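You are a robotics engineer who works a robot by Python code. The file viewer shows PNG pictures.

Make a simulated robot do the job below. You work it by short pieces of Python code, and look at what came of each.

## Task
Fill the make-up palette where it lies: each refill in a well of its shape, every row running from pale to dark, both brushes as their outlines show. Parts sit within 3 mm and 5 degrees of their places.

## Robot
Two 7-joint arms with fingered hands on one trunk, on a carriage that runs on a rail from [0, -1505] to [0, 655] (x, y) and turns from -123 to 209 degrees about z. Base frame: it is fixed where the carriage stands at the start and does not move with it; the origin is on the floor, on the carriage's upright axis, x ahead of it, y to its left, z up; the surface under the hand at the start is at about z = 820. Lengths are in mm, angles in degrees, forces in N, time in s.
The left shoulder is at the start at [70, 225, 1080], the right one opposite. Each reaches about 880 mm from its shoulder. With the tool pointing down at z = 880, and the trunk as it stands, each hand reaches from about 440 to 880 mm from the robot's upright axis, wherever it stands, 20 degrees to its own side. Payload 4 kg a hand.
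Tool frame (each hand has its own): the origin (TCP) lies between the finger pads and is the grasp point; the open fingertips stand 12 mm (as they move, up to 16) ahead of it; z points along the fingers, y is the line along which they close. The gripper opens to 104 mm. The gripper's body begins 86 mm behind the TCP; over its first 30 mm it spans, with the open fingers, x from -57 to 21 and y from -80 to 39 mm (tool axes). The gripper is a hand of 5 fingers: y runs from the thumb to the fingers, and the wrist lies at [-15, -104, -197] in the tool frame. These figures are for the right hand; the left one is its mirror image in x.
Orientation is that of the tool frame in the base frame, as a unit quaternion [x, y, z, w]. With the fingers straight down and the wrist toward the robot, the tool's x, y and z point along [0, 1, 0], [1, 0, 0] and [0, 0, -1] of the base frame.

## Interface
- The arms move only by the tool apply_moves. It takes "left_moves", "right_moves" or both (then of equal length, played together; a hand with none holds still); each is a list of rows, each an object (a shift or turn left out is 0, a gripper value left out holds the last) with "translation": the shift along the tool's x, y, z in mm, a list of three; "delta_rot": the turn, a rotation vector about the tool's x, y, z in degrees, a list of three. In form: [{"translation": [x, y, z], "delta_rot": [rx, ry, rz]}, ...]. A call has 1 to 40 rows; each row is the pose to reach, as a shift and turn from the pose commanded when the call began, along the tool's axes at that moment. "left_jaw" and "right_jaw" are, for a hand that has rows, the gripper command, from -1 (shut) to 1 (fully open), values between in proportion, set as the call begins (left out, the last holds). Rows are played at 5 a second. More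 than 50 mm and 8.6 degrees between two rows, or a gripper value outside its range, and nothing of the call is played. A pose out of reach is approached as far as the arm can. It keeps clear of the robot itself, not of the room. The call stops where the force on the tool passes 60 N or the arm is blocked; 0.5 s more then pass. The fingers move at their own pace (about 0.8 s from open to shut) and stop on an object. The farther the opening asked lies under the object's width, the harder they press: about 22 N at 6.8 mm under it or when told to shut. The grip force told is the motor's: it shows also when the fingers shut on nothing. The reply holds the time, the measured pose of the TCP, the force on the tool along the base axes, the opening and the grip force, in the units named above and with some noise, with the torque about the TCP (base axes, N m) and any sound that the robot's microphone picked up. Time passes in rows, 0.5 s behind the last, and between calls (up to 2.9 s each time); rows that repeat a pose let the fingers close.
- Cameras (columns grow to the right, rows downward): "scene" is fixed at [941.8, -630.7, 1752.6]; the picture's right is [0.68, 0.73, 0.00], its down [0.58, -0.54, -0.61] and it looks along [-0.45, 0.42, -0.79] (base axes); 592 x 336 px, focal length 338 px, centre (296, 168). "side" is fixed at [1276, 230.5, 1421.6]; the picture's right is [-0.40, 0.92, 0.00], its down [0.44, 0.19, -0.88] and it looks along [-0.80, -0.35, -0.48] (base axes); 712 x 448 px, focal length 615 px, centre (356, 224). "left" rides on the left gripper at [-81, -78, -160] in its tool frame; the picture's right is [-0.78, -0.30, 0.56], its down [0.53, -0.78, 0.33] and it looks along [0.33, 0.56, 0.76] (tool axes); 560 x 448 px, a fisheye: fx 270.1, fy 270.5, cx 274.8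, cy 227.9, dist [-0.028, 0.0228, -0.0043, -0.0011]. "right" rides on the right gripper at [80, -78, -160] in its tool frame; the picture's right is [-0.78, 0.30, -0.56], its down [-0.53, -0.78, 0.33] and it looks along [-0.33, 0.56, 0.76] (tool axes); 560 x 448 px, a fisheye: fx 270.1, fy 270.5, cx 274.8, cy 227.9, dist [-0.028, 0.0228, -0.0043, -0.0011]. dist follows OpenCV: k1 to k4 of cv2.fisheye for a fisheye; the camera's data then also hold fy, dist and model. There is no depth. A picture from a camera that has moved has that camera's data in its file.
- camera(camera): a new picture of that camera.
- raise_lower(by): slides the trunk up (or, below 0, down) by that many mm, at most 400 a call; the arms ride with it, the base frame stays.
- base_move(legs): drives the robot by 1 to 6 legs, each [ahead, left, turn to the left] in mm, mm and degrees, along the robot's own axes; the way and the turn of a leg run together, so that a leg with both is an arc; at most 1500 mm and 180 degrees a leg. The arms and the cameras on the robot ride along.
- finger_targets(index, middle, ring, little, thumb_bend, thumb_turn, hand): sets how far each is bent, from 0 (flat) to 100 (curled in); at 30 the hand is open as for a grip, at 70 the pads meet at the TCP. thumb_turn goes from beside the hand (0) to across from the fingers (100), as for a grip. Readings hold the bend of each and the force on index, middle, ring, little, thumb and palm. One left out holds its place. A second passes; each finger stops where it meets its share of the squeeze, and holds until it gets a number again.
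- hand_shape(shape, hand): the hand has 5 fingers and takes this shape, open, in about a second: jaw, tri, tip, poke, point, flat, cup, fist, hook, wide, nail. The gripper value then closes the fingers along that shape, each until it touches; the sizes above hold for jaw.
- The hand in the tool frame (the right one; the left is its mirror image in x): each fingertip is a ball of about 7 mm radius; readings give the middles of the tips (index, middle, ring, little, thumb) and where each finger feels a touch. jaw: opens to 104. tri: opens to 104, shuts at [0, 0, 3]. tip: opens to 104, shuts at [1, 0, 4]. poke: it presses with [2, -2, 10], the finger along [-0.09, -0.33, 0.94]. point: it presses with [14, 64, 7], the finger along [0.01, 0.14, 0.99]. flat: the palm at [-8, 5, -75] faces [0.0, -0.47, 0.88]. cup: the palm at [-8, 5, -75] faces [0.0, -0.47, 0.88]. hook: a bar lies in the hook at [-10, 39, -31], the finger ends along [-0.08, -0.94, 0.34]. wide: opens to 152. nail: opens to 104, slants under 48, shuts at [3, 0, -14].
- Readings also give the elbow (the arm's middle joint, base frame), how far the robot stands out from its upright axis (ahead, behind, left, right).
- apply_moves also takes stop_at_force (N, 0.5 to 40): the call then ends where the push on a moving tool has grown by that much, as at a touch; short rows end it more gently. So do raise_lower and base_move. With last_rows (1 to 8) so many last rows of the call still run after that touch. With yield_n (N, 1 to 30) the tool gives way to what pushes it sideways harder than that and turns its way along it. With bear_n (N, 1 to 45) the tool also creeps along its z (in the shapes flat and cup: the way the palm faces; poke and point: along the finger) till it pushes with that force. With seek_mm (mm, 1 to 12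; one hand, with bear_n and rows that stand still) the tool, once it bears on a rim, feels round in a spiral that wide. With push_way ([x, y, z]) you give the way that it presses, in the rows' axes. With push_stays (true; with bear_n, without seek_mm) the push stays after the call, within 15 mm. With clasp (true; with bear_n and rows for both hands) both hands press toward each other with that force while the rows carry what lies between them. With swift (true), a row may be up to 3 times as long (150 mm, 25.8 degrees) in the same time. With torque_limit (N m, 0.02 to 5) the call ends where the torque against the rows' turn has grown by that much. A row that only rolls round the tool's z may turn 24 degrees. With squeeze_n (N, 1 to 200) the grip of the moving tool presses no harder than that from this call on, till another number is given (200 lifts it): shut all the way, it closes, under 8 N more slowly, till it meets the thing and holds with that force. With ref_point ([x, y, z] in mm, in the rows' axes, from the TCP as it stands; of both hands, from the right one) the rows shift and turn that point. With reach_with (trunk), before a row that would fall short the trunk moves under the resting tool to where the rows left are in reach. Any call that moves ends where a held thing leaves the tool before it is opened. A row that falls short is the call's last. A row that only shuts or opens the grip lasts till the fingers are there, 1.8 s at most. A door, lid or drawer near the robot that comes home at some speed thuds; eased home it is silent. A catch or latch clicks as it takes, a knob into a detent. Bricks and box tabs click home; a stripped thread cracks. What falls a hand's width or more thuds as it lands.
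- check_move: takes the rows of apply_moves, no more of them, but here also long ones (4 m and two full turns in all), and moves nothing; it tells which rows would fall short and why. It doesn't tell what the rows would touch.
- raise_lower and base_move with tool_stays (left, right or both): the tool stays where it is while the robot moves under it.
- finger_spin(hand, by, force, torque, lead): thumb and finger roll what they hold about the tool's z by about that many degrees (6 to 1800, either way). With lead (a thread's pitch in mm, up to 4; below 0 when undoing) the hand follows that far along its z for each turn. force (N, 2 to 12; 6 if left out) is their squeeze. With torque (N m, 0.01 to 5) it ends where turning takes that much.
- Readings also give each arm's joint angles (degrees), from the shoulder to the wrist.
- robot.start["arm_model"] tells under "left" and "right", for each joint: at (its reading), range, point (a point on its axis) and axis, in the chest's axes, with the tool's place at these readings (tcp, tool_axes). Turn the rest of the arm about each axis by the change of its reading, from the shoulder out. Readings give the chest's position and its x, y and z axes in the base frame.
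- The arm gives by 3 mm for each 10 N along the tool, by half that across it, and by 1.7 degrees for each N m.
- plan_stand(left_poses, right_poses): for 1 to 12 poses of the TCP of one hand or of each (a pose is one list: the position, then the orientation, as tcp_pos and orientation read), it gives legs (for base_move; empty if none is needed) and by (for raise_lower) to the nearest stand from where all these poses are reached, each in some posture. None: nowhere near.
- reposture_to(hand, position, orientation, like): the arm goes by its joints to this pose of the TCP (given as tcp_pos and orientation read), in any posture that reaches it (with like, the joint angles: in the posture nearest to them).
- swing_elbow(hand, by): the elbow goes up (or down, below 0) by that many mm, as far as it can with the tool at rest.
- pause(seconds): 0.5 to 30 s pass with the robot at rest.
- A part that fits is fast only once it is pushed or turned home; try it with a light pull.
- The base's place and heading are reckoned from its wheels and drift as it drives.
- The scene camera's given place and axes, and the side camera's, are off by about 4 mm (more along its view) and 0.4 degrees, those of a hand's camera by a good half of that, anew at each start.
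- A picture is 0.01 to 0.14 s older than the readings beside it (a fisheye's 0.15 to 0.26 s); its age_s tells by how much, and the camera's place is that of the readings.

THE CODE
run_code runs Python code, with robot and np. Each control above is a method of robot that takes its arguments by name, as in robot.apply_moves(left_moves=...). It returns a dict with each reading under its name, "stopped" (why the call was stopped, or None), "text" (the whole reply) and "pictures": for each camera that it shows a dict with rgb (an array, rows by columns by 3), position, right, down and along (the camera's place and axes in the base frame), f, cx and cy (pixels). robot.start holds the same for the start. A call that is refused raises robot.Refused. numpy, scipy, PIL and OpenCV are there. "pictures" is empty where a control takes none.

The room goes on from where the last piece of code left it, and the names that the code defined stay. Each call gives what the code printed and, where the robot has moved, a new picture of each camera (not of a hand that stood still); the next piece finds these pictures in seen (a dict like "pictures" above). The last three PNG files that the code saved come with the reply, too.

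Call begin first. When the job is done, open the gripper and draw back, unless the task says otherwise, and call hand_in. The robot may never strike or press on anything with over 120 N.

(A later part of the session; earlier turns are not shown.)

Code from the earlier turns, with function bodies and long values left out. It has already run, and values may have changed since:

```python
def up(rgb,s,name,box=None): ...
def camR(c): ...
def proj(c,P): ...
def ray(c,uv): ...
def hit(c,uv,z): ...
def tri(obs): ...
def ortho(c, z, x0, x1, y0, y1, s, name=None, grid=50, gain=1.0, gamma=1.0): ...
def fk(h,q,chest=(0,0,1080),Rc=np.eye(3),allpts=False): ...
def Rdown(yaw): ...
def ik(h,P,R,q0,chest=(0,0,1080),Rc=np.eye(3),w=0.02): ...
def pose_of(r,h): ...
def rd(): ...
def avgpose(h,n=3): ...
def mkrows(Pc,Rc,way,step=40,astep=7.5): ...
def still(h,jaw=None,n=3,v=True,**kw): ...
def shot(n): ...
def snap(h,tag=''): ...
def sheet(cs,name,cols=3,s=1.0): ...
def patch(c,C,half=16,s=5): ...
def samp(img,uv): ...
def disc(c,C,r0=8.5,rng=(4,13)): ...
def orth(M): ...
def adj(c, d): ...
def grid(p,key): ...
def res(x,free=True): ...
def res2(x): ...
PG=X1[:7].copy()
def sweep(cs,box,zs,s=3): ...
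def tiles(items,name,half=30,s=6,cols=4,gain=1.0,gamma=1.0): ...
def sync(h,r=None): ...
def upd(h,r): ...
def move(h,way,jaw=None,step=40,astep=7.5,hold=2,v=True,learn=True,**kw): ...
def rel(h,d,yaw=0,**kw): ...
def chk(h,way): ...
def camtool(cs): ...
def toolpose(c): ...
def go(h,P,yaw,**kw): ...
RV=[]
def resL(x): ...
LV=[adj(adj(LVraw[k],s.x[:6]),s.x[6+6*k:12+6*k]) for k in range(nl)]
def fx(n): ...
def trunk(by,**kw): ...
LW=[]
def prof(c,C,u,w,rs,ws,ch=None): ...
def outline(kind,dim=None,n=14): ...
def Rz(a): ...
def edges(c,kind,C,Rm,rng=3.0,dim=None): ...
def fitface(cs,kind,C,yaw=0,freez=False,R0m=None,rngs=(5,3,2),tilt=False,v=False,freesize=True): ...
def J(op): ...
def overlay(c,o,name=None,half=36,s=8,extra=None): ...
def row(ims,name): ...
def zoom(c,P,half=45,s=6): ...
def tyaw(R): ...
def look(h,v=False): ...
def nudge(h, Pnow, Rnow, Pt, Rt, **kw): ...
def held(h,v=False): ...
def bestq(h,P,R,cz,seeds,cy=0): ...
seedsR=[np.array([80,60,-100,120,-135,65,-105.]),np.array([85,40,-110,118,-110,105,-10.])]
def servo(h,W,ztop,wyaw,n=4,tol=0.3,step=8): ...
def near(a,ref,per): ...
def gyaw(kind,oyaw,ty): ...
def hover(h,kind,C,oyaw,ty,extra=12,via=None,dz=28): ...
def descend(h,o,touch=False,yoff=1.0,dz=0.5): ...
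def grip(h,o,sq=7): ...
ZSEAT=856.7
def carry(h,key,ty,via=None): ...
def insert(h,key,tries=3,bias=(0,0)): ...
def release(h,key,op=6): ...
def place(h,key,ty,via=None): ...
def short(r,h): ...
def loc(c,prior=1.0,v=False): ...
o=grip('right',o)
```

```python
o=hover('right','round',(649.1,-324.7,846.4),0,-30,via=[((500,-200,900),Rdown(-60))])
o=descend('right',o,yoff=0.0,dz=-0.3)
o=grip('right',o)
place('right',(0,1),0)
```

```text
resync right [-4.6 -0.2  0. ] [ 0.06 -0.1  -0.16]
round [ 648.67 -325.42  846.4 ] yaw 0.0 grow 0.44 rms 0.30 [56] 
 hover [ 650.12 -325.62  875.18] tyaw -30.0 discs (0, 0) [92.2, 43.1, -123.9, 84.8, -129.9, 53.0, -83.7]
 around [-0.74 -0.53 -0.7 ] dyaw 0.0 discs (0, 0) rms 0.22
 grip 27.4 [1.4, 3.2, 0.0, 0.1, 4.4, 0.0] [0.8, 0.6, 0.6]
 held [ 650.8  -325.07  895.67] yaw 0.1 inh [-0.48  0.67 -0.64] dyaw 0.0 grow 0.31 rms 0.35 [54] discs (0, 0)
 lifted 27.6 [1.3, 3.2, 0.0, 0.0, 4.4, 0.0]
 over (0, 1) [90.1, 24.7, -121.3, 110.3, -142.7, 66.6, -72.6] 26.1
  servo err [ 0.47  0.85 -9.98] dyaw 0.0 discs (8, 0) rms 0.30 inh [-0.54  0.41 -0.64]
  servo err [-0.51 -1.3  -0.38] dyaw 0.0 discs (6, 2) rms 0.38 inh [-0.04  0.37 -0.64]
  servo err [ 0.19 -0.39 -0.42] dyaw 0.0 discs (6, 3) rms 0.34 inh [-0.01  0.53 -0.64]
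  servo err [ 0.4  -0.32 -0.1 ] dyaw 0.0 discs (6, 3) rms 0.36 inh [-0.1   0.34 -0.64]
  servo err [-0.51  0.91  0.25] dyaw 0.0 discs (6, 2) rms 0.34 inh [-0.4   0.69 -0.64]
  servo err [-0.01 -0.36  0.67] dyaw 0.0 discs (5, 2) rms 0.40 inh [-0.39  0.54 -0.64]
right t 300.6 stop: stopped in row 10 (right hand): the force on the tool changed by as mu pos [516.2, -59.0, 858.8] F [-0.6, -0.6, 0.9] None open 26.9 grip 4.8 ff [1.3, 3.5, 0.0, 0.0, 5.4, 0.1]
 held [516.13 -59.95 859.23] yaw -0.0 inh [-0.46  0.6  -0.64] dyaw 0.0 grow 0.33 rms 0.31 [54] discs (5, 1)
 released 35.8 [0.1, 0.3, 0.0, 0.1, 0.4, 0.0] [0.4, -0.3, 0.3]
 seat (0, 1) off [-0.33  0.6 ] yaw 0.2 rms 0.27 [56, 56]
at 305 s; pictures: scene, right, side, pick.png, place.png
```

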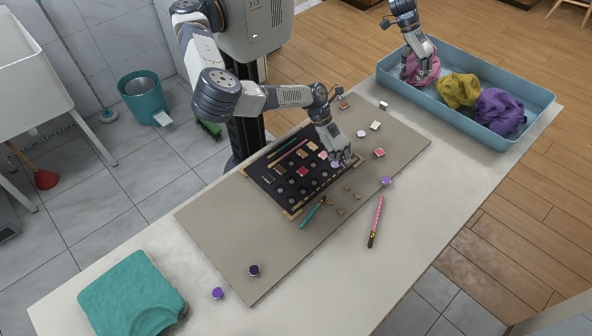

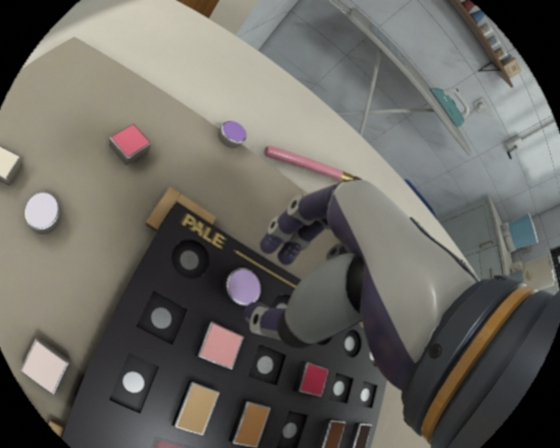

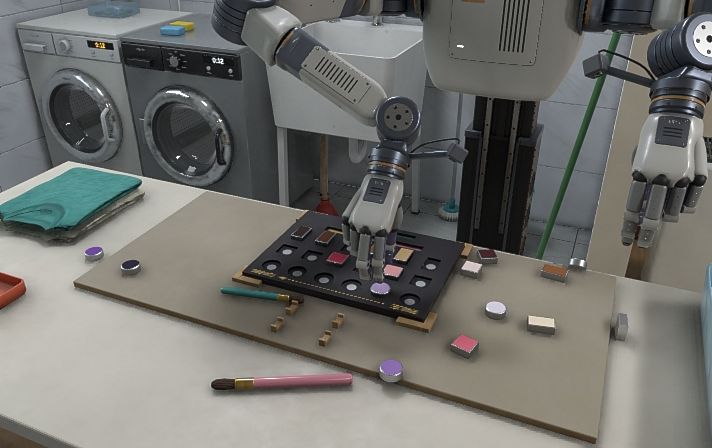

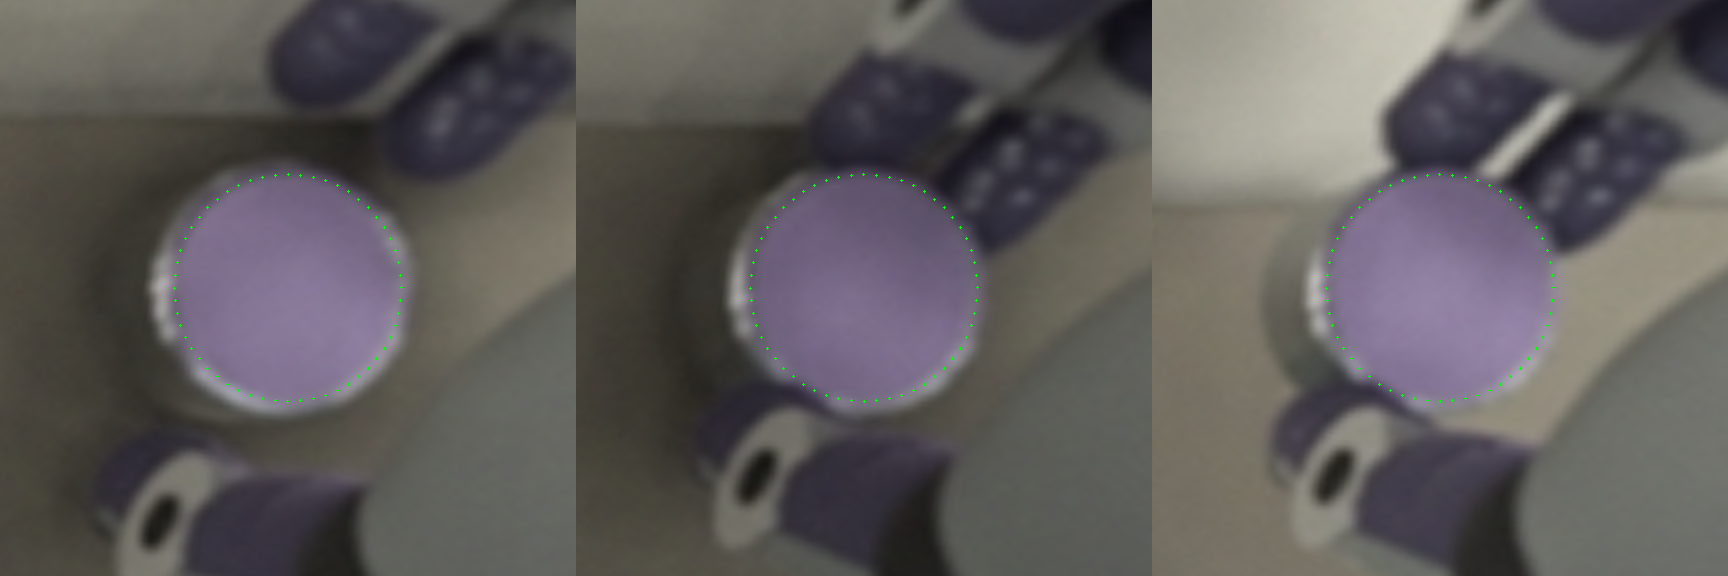

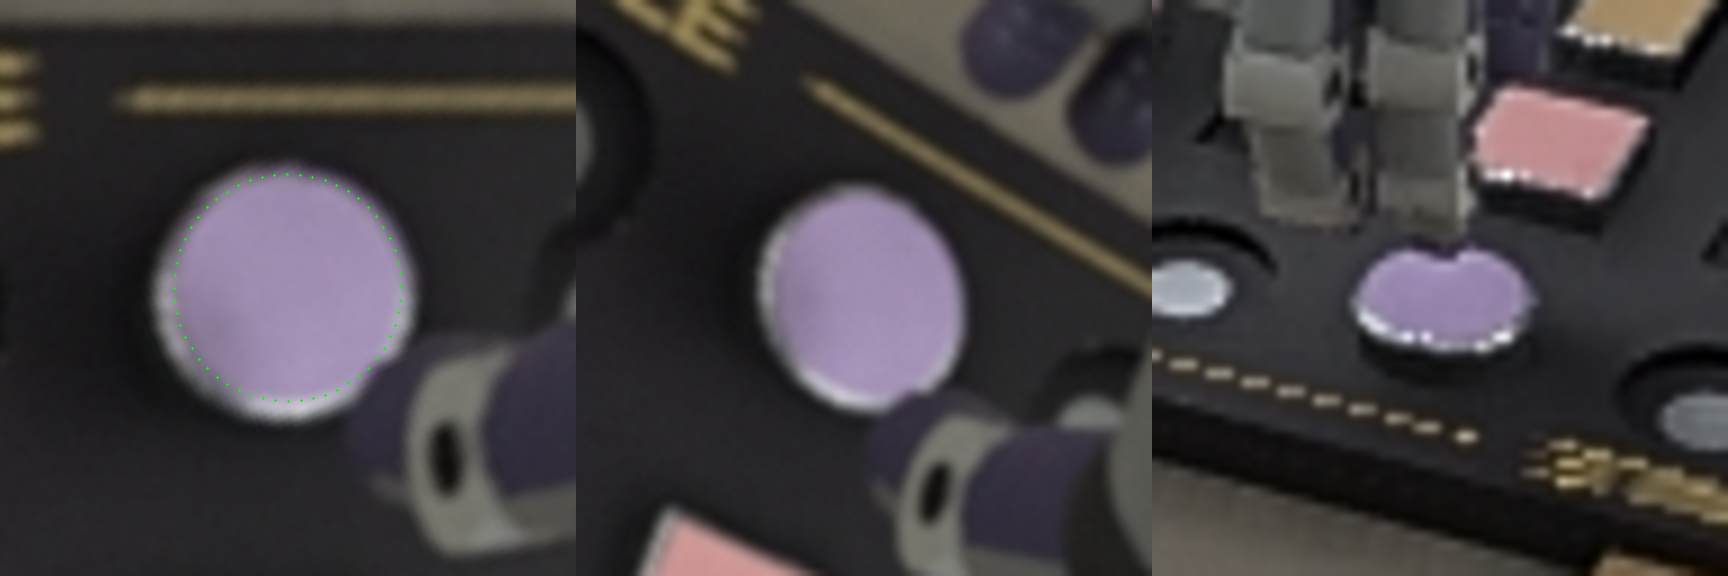

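```python
o=hover('right','round',(609.8,-485.5,846.4),0,-30,via=[((560,-300,900),Rdown(-20))])
o=descend('right',o,yoff=0.0,dz=-0.2)
o=grip('right',o)
place('right',(0,5),0)
```

```text
round [ 610.79 -484.94  846.4 ] yaw 0.0 grow -0.07 rms 0.22 [56] 
 hover [ 609.54 -485.05  875.29] tyaw -29.8 discs (0, 0) [93.1, 62.1, -124.1, 83.4, -127.9, 41.5, -102.0]
 around [ 1.01 -0.9  -0.72] dyaw 0.0 discs (0, 0) rms 0.19
 around [-1.36  0.69  0.73] dyaw 0.0 discs (0, 0) rms 0.20
 around [ 0.33 -1.1  -0.91] dyaw 0.0 discs (0, 0) rms 0.18
 grip 25.4 [2.2, 3.9, 0.0, 0.0, 5.9, 0.0] [0.2, -0.7, 0.1]
 held [ 610.12 -486.1   897.61] yaw -0.1 inh [-0.15  0.79 -0.91] dyaw 0.0 grow 0.09 rms 0.36 [51] discs (0, 0)
 lifted 25.0 [2.1, 3.5, 0.0, 0.0, 5.8, 0.0]
 over (0, 5) [89.6, 59.4, -121.5, 115.9, -148.2, 50.2, -94.6] 25.4
  servo err [ -0.05   0.14 -10.53] dyaw 0.0 discs (8, 0) rms 0.30 inh [-0.33  0.99 -0.91]
  servo err [-0.4   0.15 -1.8 ] dyaw 0.0 discs (7, 0) rms 0.35 inh [-0.33  0.97 -0.91]
  servo err [-0.13 -0.18  0.75] dyaw 0.0 discs (7, 0) rms 0.29 inh [-0.34  0.9  -0.91]
right t 324.5 stop: stopped in row 9 (right hand): the force on the tool changed by as muc pos [515.8, -260.4, 859.4] F [-0.5, -0.1, -1.2] None open 25.4 grip 6.6 ff [3.0, 3.5, 0.0, 0.0, 5.9, 0.1]
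 held [ 516.79 -259.94  859.97] yaw -0.1 inh [-0.38  0.85 -0.91] dyaw 0.0 grow 0.10 rms 0.25 [41] discs (7, 0)
 not in; err [ 0.01  0.2  16.48] [-0.5, -0.1, -1.2] [3.0, 3.5, 0.0, 0.0, 5.9, 0.1]
  servo err [0.03 0.16 2.02] dyaw 0.0 discs (7, 0) rms 0.31 inh [-0.72  1.01 -0.91]
  servo err [-0.08  0.19  0.05] dyaw 0.0 discs (7, 0) rms 0.33 inh [-0.67  0.9  -0.91]
right t 328.5 stop: stopped in row 9 (right hand): the force on the tool changed by as muc pos [515.6, -260.4, 859.1] F [0.9, -1.0, -0.4] None open 26.9 grip 6.8 ff [3.4, 3.4, 0.0, 0.0, 6.5, 0.0]
 held [ 516.71 -260.14  860.01] yaw -0.1 inh [-0.7   0.79 -0.91] dyaw 0.0 grow -0.05 rms 0.35 [42] discs (7, 0)
 not in; err [-0.08 -0.   16.52] [0.9, -1.0, -0.4] [3.4, 3.4, 0.0, 0.0, 6.5, 0.0]
  servo err [0.25 0.04 1.61] dyaw 0.0 discs (7, 0) rms 0.32 inh [-0.71  0.84 -0.91]
  servo err [-0.04  0.17 -0.59] dyaw 0.0 discs (7, 0) rms 0.34 inh [-0.68  0.79 -0.91]
right t 332.4 stop: stopped in row 10 (right hand): the force on the tool changed by as mu pos [517.0, -258.7, 860.5] F [-0.7, -0.3, -0.2] None open 26.4 grip 6.9 ff [2.7, 3.6, 0.0, 0.1, 6.6, 0.0]
 held [ 516.91 -259.86  860.09] yaw -0.1 inh [-0.73  0.91 -0.91] dyaw 0.0 grow 0.03 rms 0.36 [45] discs (7, 0)
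 not in; err [ 0.12  0.27 16.6 ] [-0.7, -0.3, -0.2] [2.7, 3.6, 0.0, 0.1, 6.6, 0.0]
at 332 s; pictures: scene, right, side, pick.png, place.png
```

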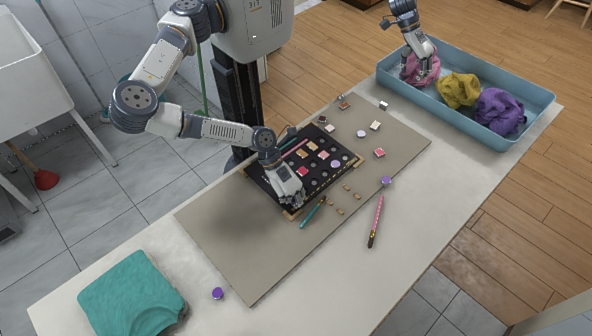

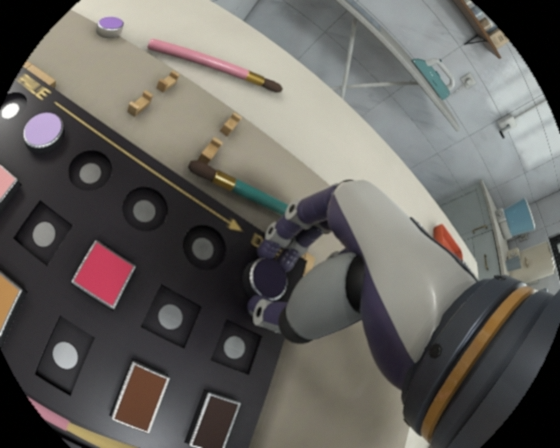

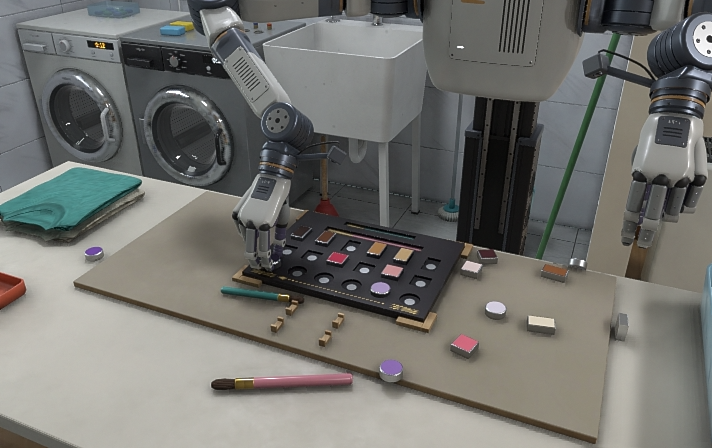

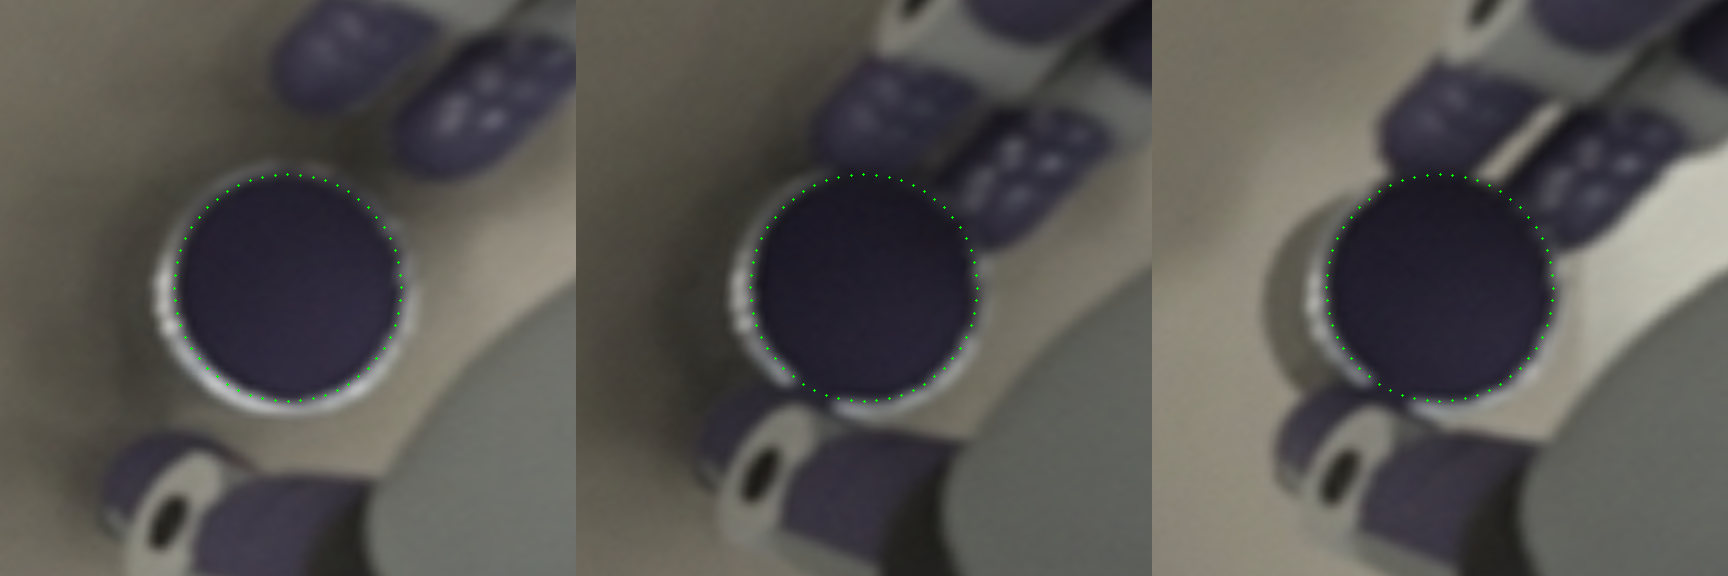

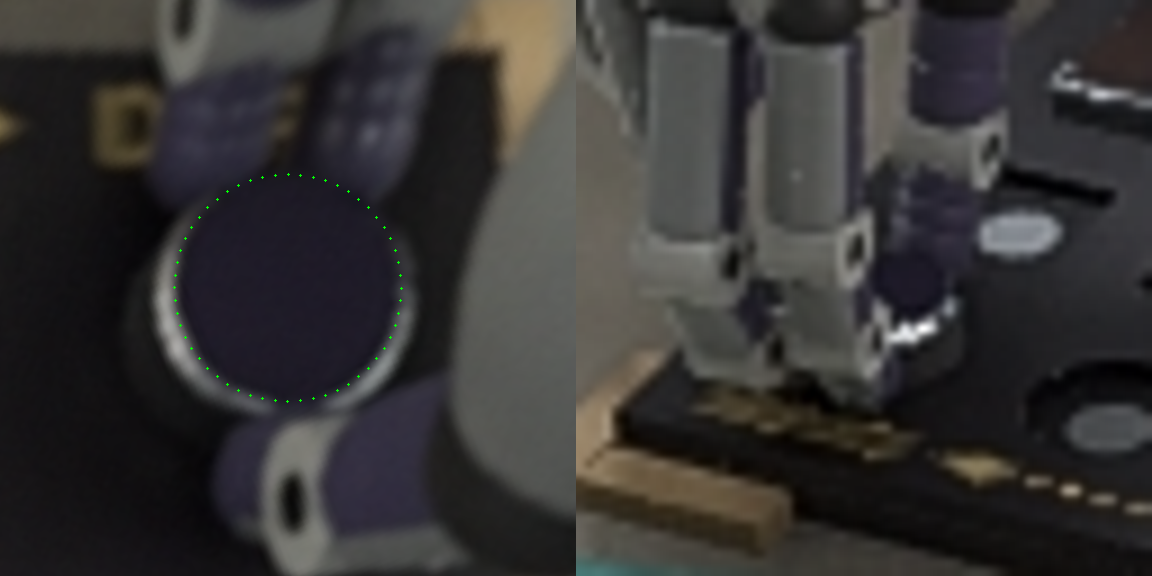

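```python
release('right',(0,5))
def insert(h,key,tries=3,bias=(0,0)):
    W=grid(PG,key)+[bias[0],bias[1],0]
    for k in range(tries):
        o=servo(h,W,864.3,PG[3],n=6,tol=0.45)
        r=rel(h,(0,0,ZSEAT+0.3-o['C'][2]),step=0.7,hold=1,stop_at_force=2,v=False,learn=False)
        o=held(h,True); e=np.hypot(*(o['C']-W)[:2])
        if o['C'][2]<859.9 or (o['C'][2]<860.7 and o['P'][2]<859.7 and e<0.8): return o,True
        print(' not in; err',o['C']-W,o['P'],r[h+'_ft_force'],r[h+'_finger forces'])
        if k<tries-1: rel(h,(0,0,4),step=2,v=False,learn=False)
    return o,False
```

```text
released 34.5 [0.0, 0.0, 0.1, 0.1, 0.3, 0.1] [0.0, -1.2, 0.0]
 seat (0, 5) off [ 0.15 -0.17] yaw 0.2 rms 0.21 [39, 47]
at 337 s; pictures: scene, right, side, place.png
```

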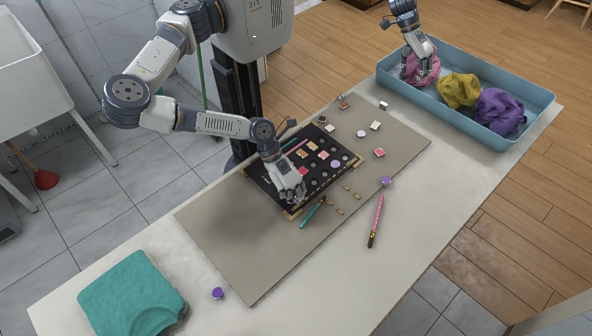

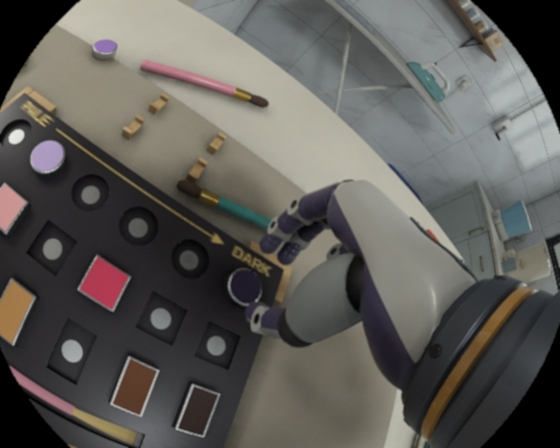

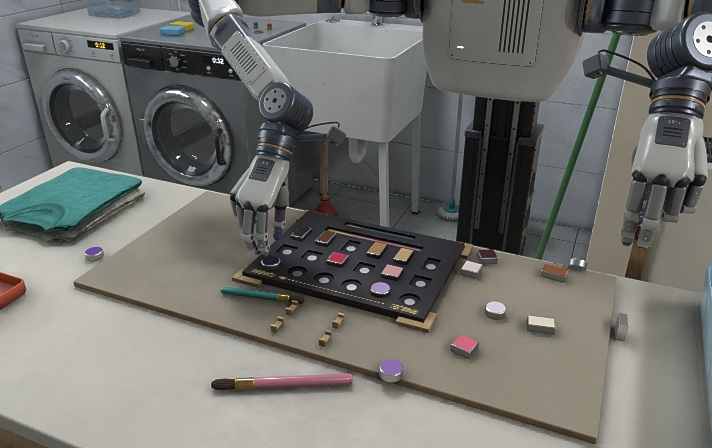

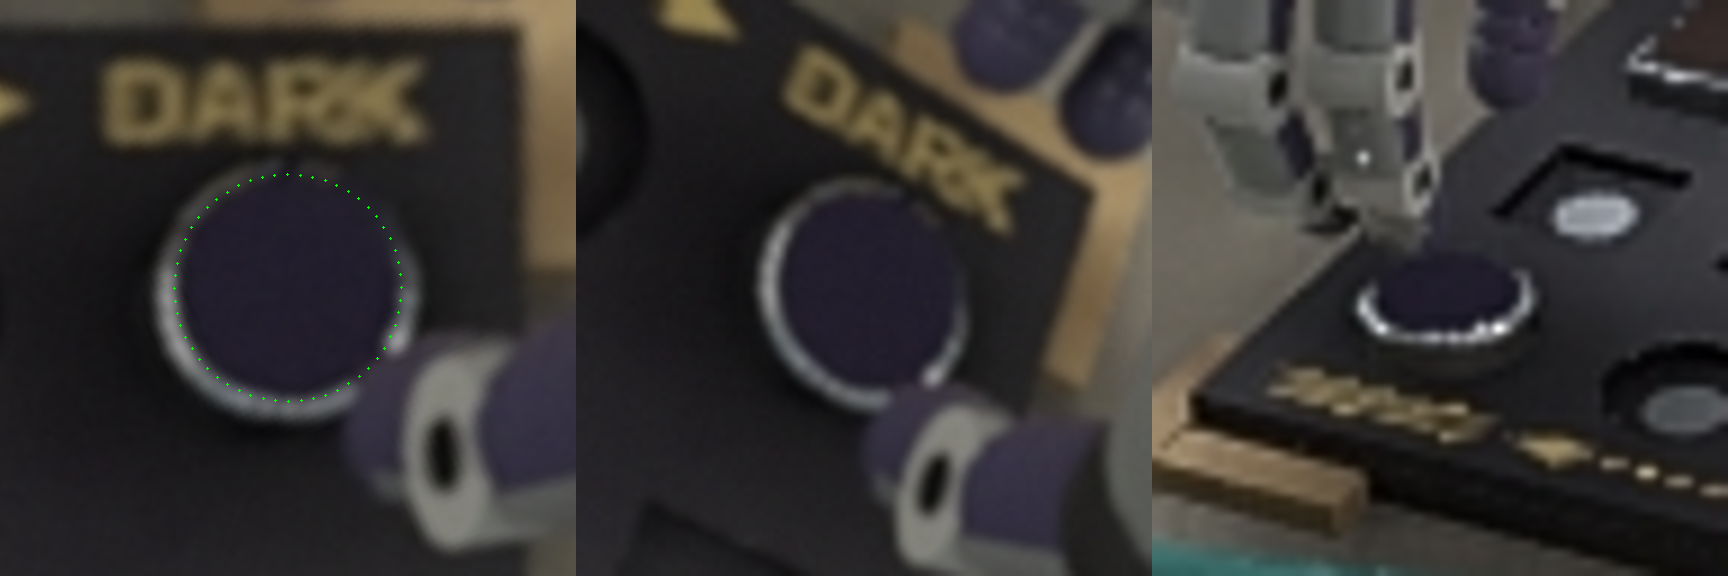

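```python
seedsL=[np.array([80,55,-105,120,35,-65,85.]),np.array([85,25,-110,118,65,-105,150.]),np.array([85,25,-110,118,70,-105,-150.])]
T={'medpurple':((669,17,846),[0,-30]),'rose':((581,96,846),[-15]),'maroon':((330,70,846),[26,-64,116]),'palepink':((381,54,846),[-3]),'white':((480,118,846),[0,-45]),'cream':((488,189,846),[11,-79]),'brown':((338,185,846),[-5,85,-95]),
'w10':((462,-10,859),[0]),'w14':((462,-210,859),[0,90,-90]),'w15':((462,-260,859),[0,90,-90]),'w20':((406,-10,859),[90,-90]),'w23':((406,-160,859),[90,-90]),'w04':((516,-210,859),[0,30])}
for n,(P,ys) in T.items():
    print(n,[(y,'R',[round(bestq('right',np.array(P),Rdown(y),cz,seedsR)[0]) for cz in (1238,1330)],'L',[round(bestq('left',np.array(P),Rdown(y),cz,seedsL)[0]) for cz in (1238,1330)]) for y in ys])
```

```text
medpurple [(0, 'R', [30, 23], 'L', [36, 30]), (-30, 'R', [20, 13], 'L', [41, 35])]
rose [(-15, 'R', [20, 15], 'L', [47, 45])]
maroon [(26, 'R', [8, 1], 'L', [11, 13]), (-64, 'R', [6, 9], 'L', [12, 25]), (116, 'R', [32, 41], 'L', [17, 22])]
palepink [(-3, 'R', [17, 10], 'L', [15, 28])]
white [(0, 'R', [21, 13], 'L', [26, 38]), (-45, 'R', [9, 7], 'L', [31, 43])]
cream [(11, 'R', [14, 11], 'L', [25, 37]), (-79, 'R', [-39, -50], 'L', [46, 56])]
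brown [(-5, 'R', [8, 6], 'L', [2, 17]), (85, 'R', [24, 22], 'L', [6, 5]), (-95, 'R', [-29, -33], 'L', [22, 35])]
w10 [(0, 'R', [19, 11], 'L', [32, 37])]
w14 [(0, 'R', [7, -8], 'L', [9, 8]), (90, 'R', [-56, -29], 'L', [-52, -61]), (-90, 'R', [20, 23], 'L', [22, 18])]
w15 [(0, 'R', [8, -3], 'L', [0, -7]), (90, 'R', [-69, -38], 'L', [-81, -90]), (-90, 'R', [19, 23], 'L', [13, 8])]
w20 [(90, 'R', [0, 3], 'L', [-4, -5]), (-90, 'R', [14, 18], 'L', [35, 46])]
w23 [(90, 'R', [-33, -17], 'L', [-18, -23]), (-90, 'R', [17, 22], 'L', [32, 29])]
w04 [(0, 'R', [13, 2], 'L', [8, 5]), (30, 'R', [30, 21], 'L', [-9, -19])]
at 337 s; pictures: none, as the robot has not moved
```

```python
sync('left'); go('left',(520,440,1100),-20)
o=hover('right','round',(669.1,17.5,846.3),0,0,via=[((600,-100,900),Rdown(0))])
o=descend('right',o,yoff=0.3,dz=0.1)
o=grip('right',o)
place('right',(0,2),0)
```

```text
left t 338.1 stop: None pos [516.8, 440.6, 1099.3] F [0.1, -0.3, 0.6] [-0.03, 0.51, 0.24] open 41.3 grip 0.1 ff [0.0, 0.0, 0.1, 0.0, 0.0, 0.0]
round [668.85  16.24 846.3 ] yaw -0.0 grow 0.23 rms 0.25 [55] 
 hover [667.11  17.25 873.42] tyaw -0.1 discs (0, 0) [82.6, 7.1, -109.8, 67.6, -128.8, 55.7, -98.9]
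 around [0.7  1.35 0.41] dyaw 0.0 discs (0, 0) rms 0.15
 grip 27.5 [3.1, 3.2, 0.0, 0.1, 5.9, 0.1] [-0.9, 0.4, -0.8]
 held [671.74  19.27 894.8 ] yaw 0.1 inh [0.93 2.04 0.46] dyaw 0.0 grow 0.35 rms 0.24 [53] discs (0, 0)
 lifted 27.5 [3.1, 3.2, 0.0, 0.1, 6.0, 0.0]
 over (0, 2) [85.6, 36.1, -116.7, 114.4, -147.4, 66.2, -79.8] 27.5
  servo err [ 0.84  0.91 -9.62] dyaw 0.0 discs (7, 0) rms 0.31 inh [0.8  2.14 0.46]
  servo err [ 0.35 -1.5  -0.47] dyaw 0.0 discs (7, 0) rms 0.31 inh [0.81 2.2  0.46]
  servo err [-0.53 -0.19 -0.06] dyaw 0.0 discs (7, 0) rms 0.32 inh [0.77 2.15 0.46]
  servo err [-0.17  0.92 -0.17] dyaw 0.0 discs (7, 0) rms 0.33 inh [0.78 2.2  0.46]
  servo err [ 0.12 -0.7   1.17] dyaw 0.0 discs (7, 0) rms 0.34 inh [0.8  2.14 0.46]
  servo err [0.85 0.3  0.11] dyaw 0.0 discs (7, 0) rms 0.25 inh [0.69 1.87 0.46]
right t 358.4 stop: stopped in row 12 (right hand): the force on the tool changed by as mu pos [515.2, -111.6, 859.2] F [-0.6, -0.3, 0.2] None open 26.9 grip 7.3 ff [3.2, 2.4, 0.0, 0.1, 5.7, 0.0]
 held [ 516.37 -110.24  858.22] yaw -0.0 inh [0.87 2.04 0.46] dyaw 0.0 grow 0.27 rms 0.20 [56] discs (7, 0)
 released 35.9 [0.1, 0.2, 0.1, 0.0, 0.3, 0.1] [1.3, 0.7, 0.4]
 seat (0, 2) off [-0.09  0.37] yaw 0.2 rms 0.26 [56, 56]
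at 363 s; pictures: scene, right, left, side, pick.png, place.png
```

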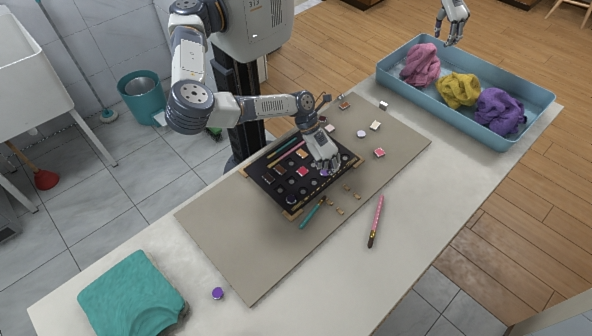

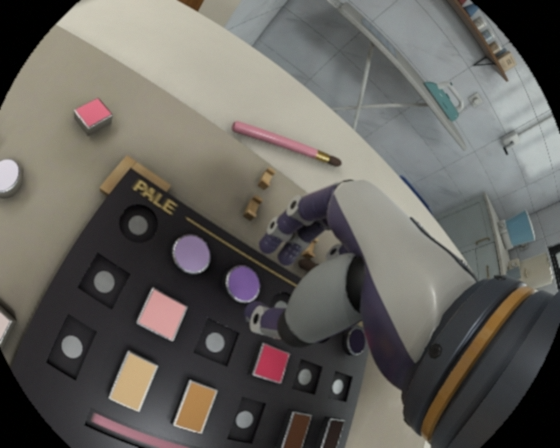

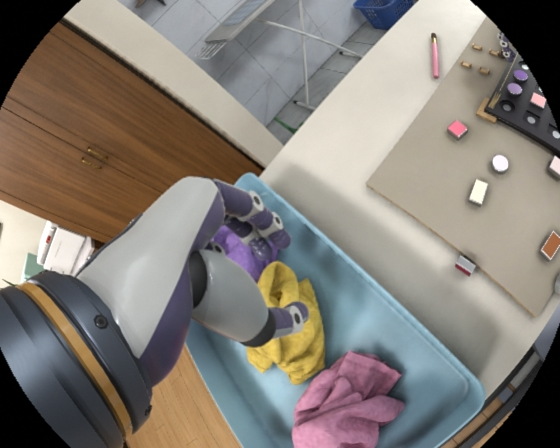

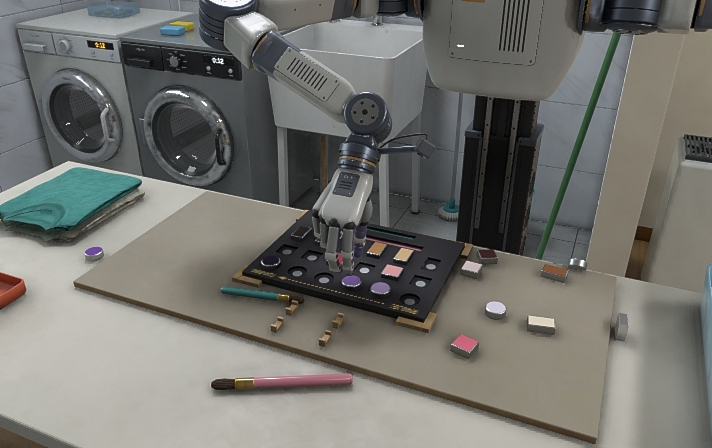

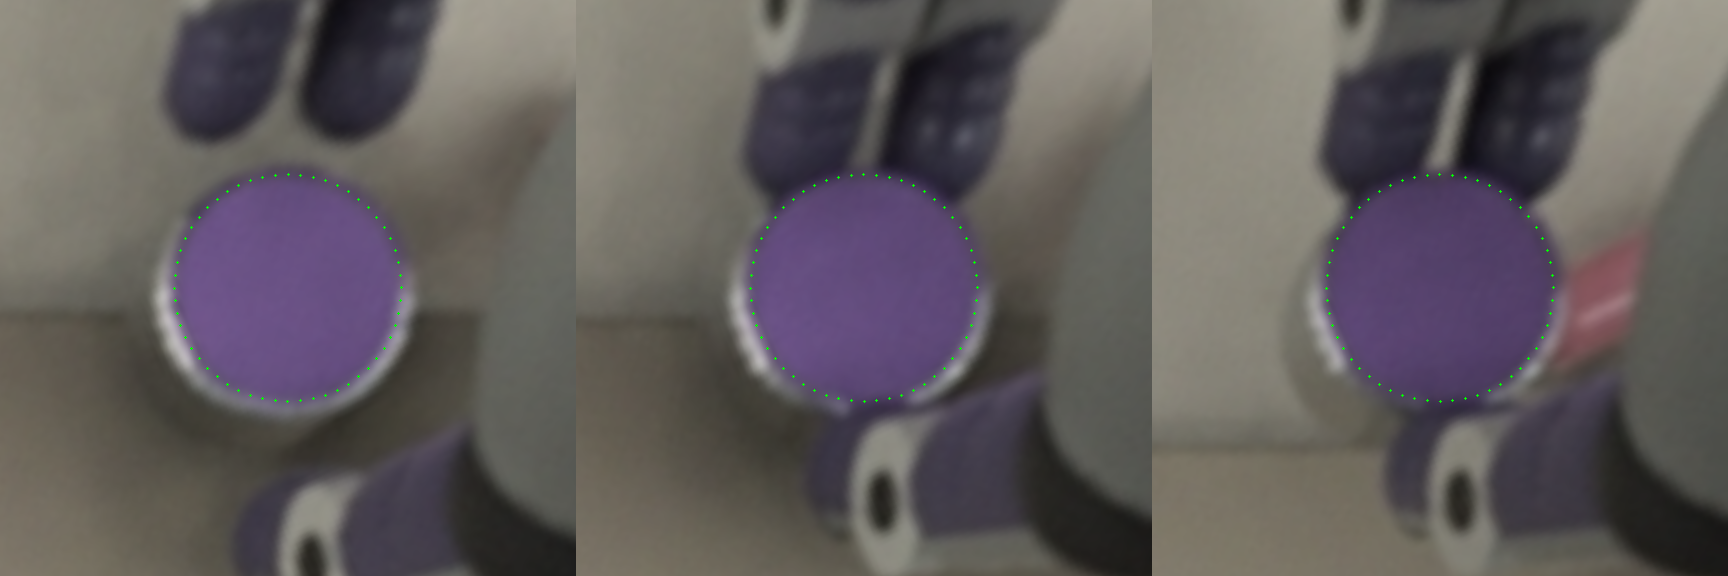

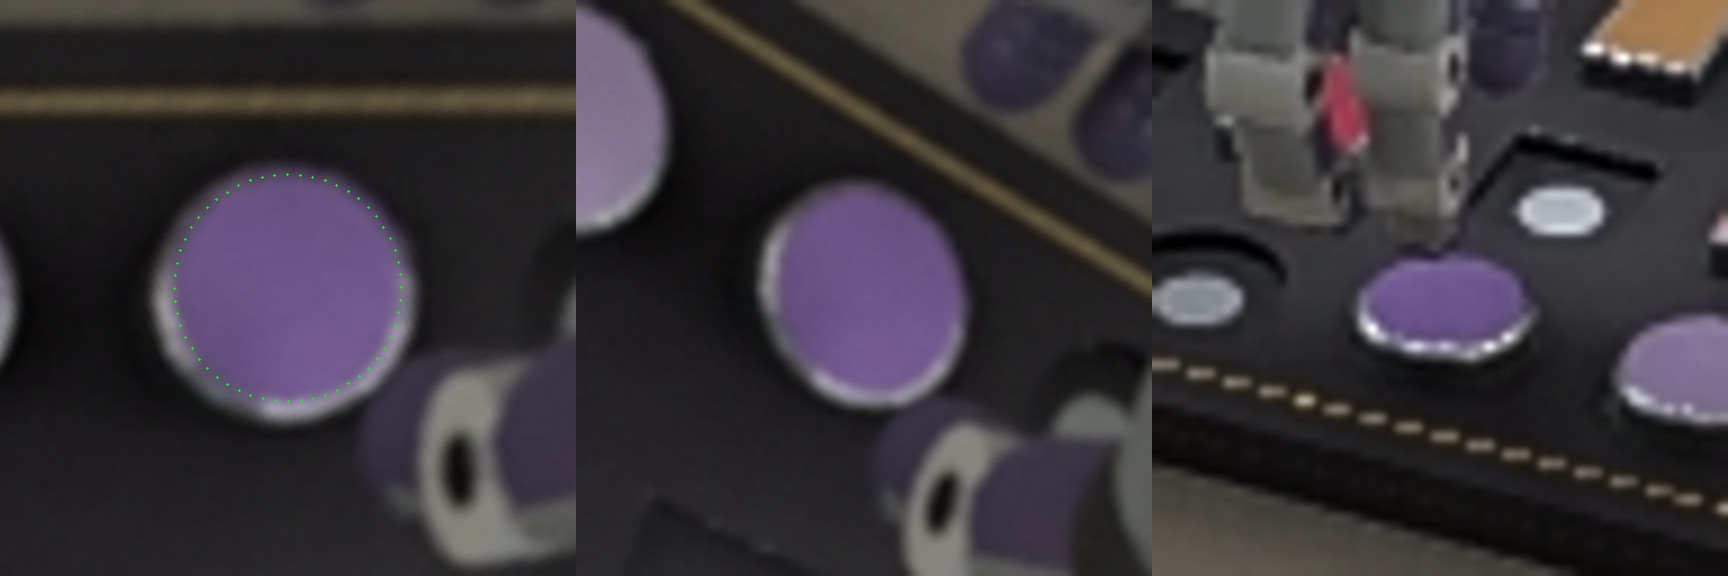

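```python
o=hover('right','square',(580.7,96.2,846.3),-14.6,-15)
o=descend('right',o,yoff=0.3,dz=0.1)
o=grip('right',o)
place('right',(1,2),0)
```

```text
square [580.65  96.1  846.3 ] yaw -14.0 grow 0.33 rms 0.25 [56] 
 hover [580.73  96.25 873.28] tyaw -14.3 discs (2, 0) [76.0, -2.5, -102.6, 73.5, -138.3, 80.0, -78.1]
 around [ 0.52 -0.34  0.62] dyaw -0.5 discs (2, 0) rms 0.13
 grip 26.5 [3.2, 3.2, 0.0, 0.1, 6.4, 0.0] [0.1, 0.0, 0.0]
 held [580.32  95.46 892.54] yaw -14.2 inh [ 0.11 -0.63  0.64] dyaw -0.3 grow 0.33 rms 0.19 [56] discs (2, 0)
 lifted 26.5 [3.2, 3.0, 0.1, 0.0, 6.3, 0.0]
 over (1, 2) [71.8, 40.7, -103.8, 123.0, -154.1, 77.9, -84.1] 27.5
numpy/_core/fromnumeric.py:3860: RuntimeWarning: Mean of empty slice.
  return _methods._mean(a, axis=axis, dtype=dtype,
numpy/_core/_methods.py:144: RuntimeWarning: invalid value encountered in scalar divide
  ret = ret.dtype.type(ret / rcount)
  servo err [ 0.51 -0.97 -8.29] dyaw 0.2 discs (5, 5) rms 0.19 inh [-0.16 -0.57  0.64]
  servo err [-0.14  0.65 -1.46] dyaw -0.1 discs (4, 5) rms 0.18 inh [-0.13 -0.42  0.64]
  servo err [ 0.07  0.4  -0.29] dyaw -0.4 discs (4, 5) rms 0.21 inh [-0.11 -0.4   0.64]
right t 379.3 stop: stopped in row 12 (right hand): the force on the tool changed by as mu pos [463.2, -110.7, 858.7] F [0.9, -0.4, 0.5] None open 27.0 grip 6.7 ff [4.3, 3.0, 0.0, 0.0, 6.4, 0.1]
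 held [ 462.   -110.02  858.21] yaw 0.5 inh [-0.12 -0.28  0.64] dyaw 0.1 grow 0.52 rms 0.21 [56] discs (4, 3)
 released 32.7 [0.2, 0.1, 0.0, 0.0, 0.0, 0.0] [-0.2, -0.1, 0.1]
 seat (1, 2) off [-0.39 -0.12] yaw 0.3 rms 0.23 [56, 53]
at 383 s; pictures: scene, right, side, pick.png, place.png
```

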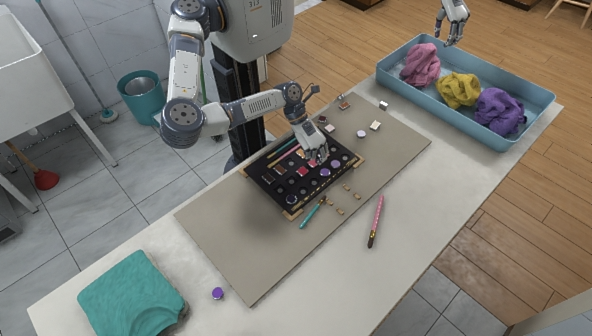

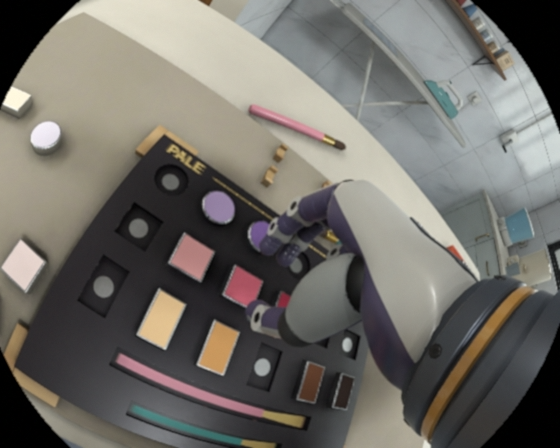

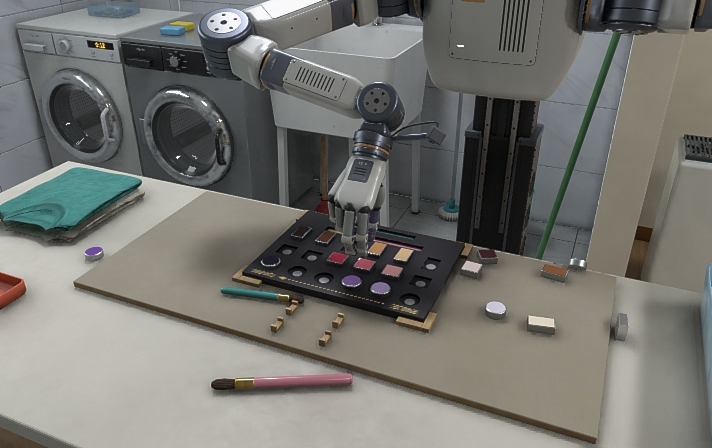

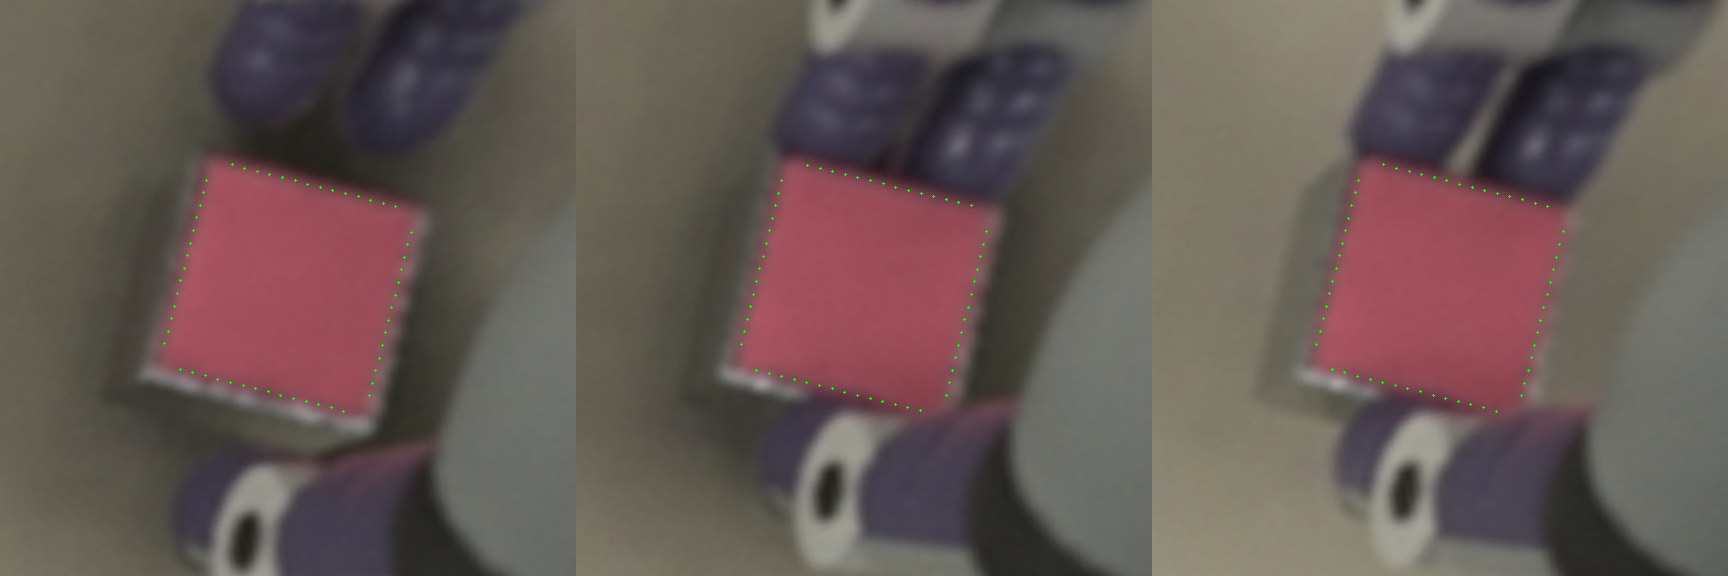

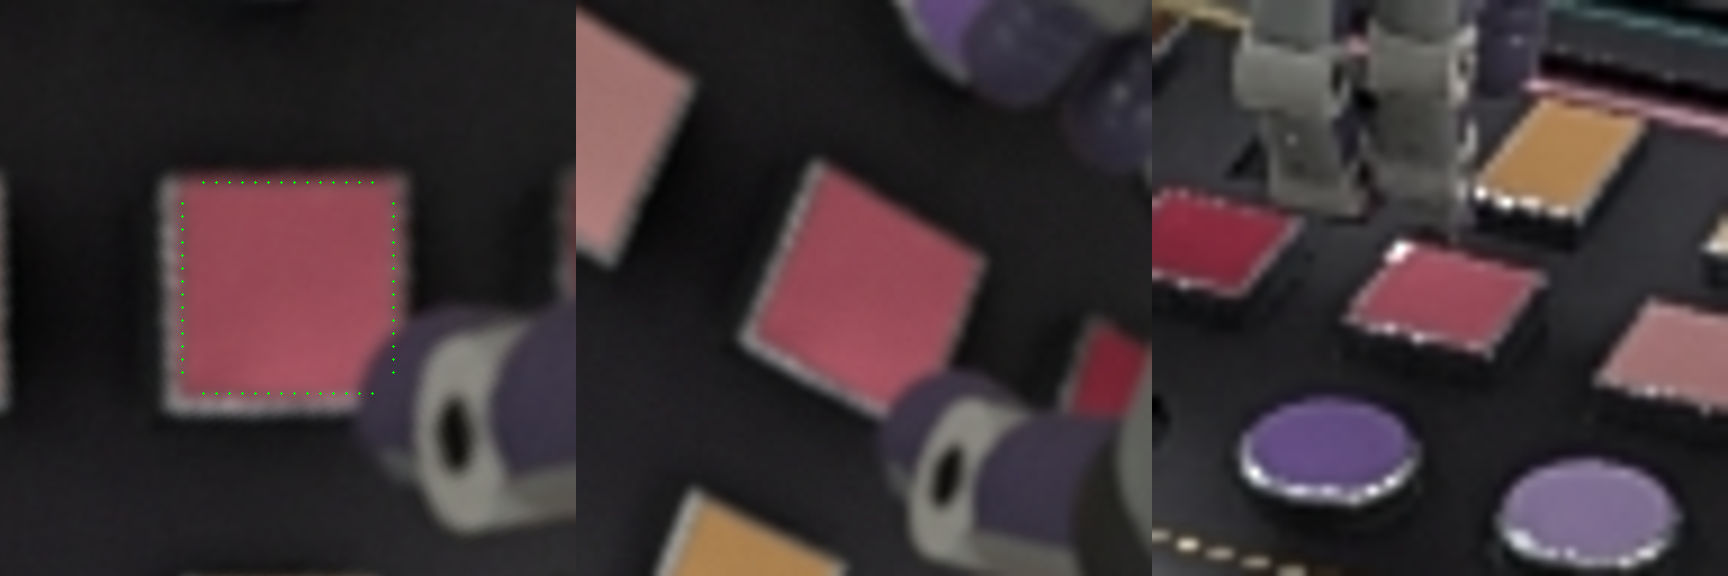

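```python
import warnings; warnings.filterwarnings('ignore')
go('right',(520,-430,930),-20)
trunk(80)
r=go('left',(500,300,1020),-40); print(r['left_joint angles'])
o=hover('left','rect',(488,189,846.3),-79,-79) if False else None
o=fitface([LV[5],LV[7]],'rect',(488,189,846.3),-79,v=True)
o=hover('left','rect',o['C'],o['yaw'],10 if False else -169 if False else o['yaw']+90,via=[((490,220,950),Rdown(0))]) if False else o
print(gyaw('rect',o['yaw'],0))
ob=fitface([LW[0],LW[3]],'rect',(338,185,846.3),-95,v=True)
print(gyaw('rect',ob['yaw'],0))
```

```text
right t 385.9 stop: None pos [522.5, -429.4, 930.2] F [0.0, 0.1, 0.2] [0.33, -0.44, 0.07] open 34.8 grip 0.0 ff [0.1, 0.0, 0.0, 0.0, 0.0, 0.0]
trunk [0.9, 0.3, 1321.4] None [517.2, 441.3, 1178.7] [521.5, -431.3, 1009.5]
left t 389.3 stop: None pos [499.6, 299.8, 1021.7] F [0.1, -0.6, 0.2] [-0.17, -0.41, -0.07] open 41.3 grip 0.0 ff [0.0, 0.0, 0.0, 0.0, 0.1, 0.0]
[89.4, 75.2, -107.7, 111.9, 84.7, -36.2, -3.2]
rect [487.1 187.6 846.3] yaw -79.1 grow 0.15 rms 0.32 [45, 27] 
10.88540821588819
rect [337.78 185.6  846.3 ] yaw -95.4 grow 0.11 rms 0.44 [56, 56] 
-5.3772215270712
at 389 s; pictures: scene, right, left, side
```

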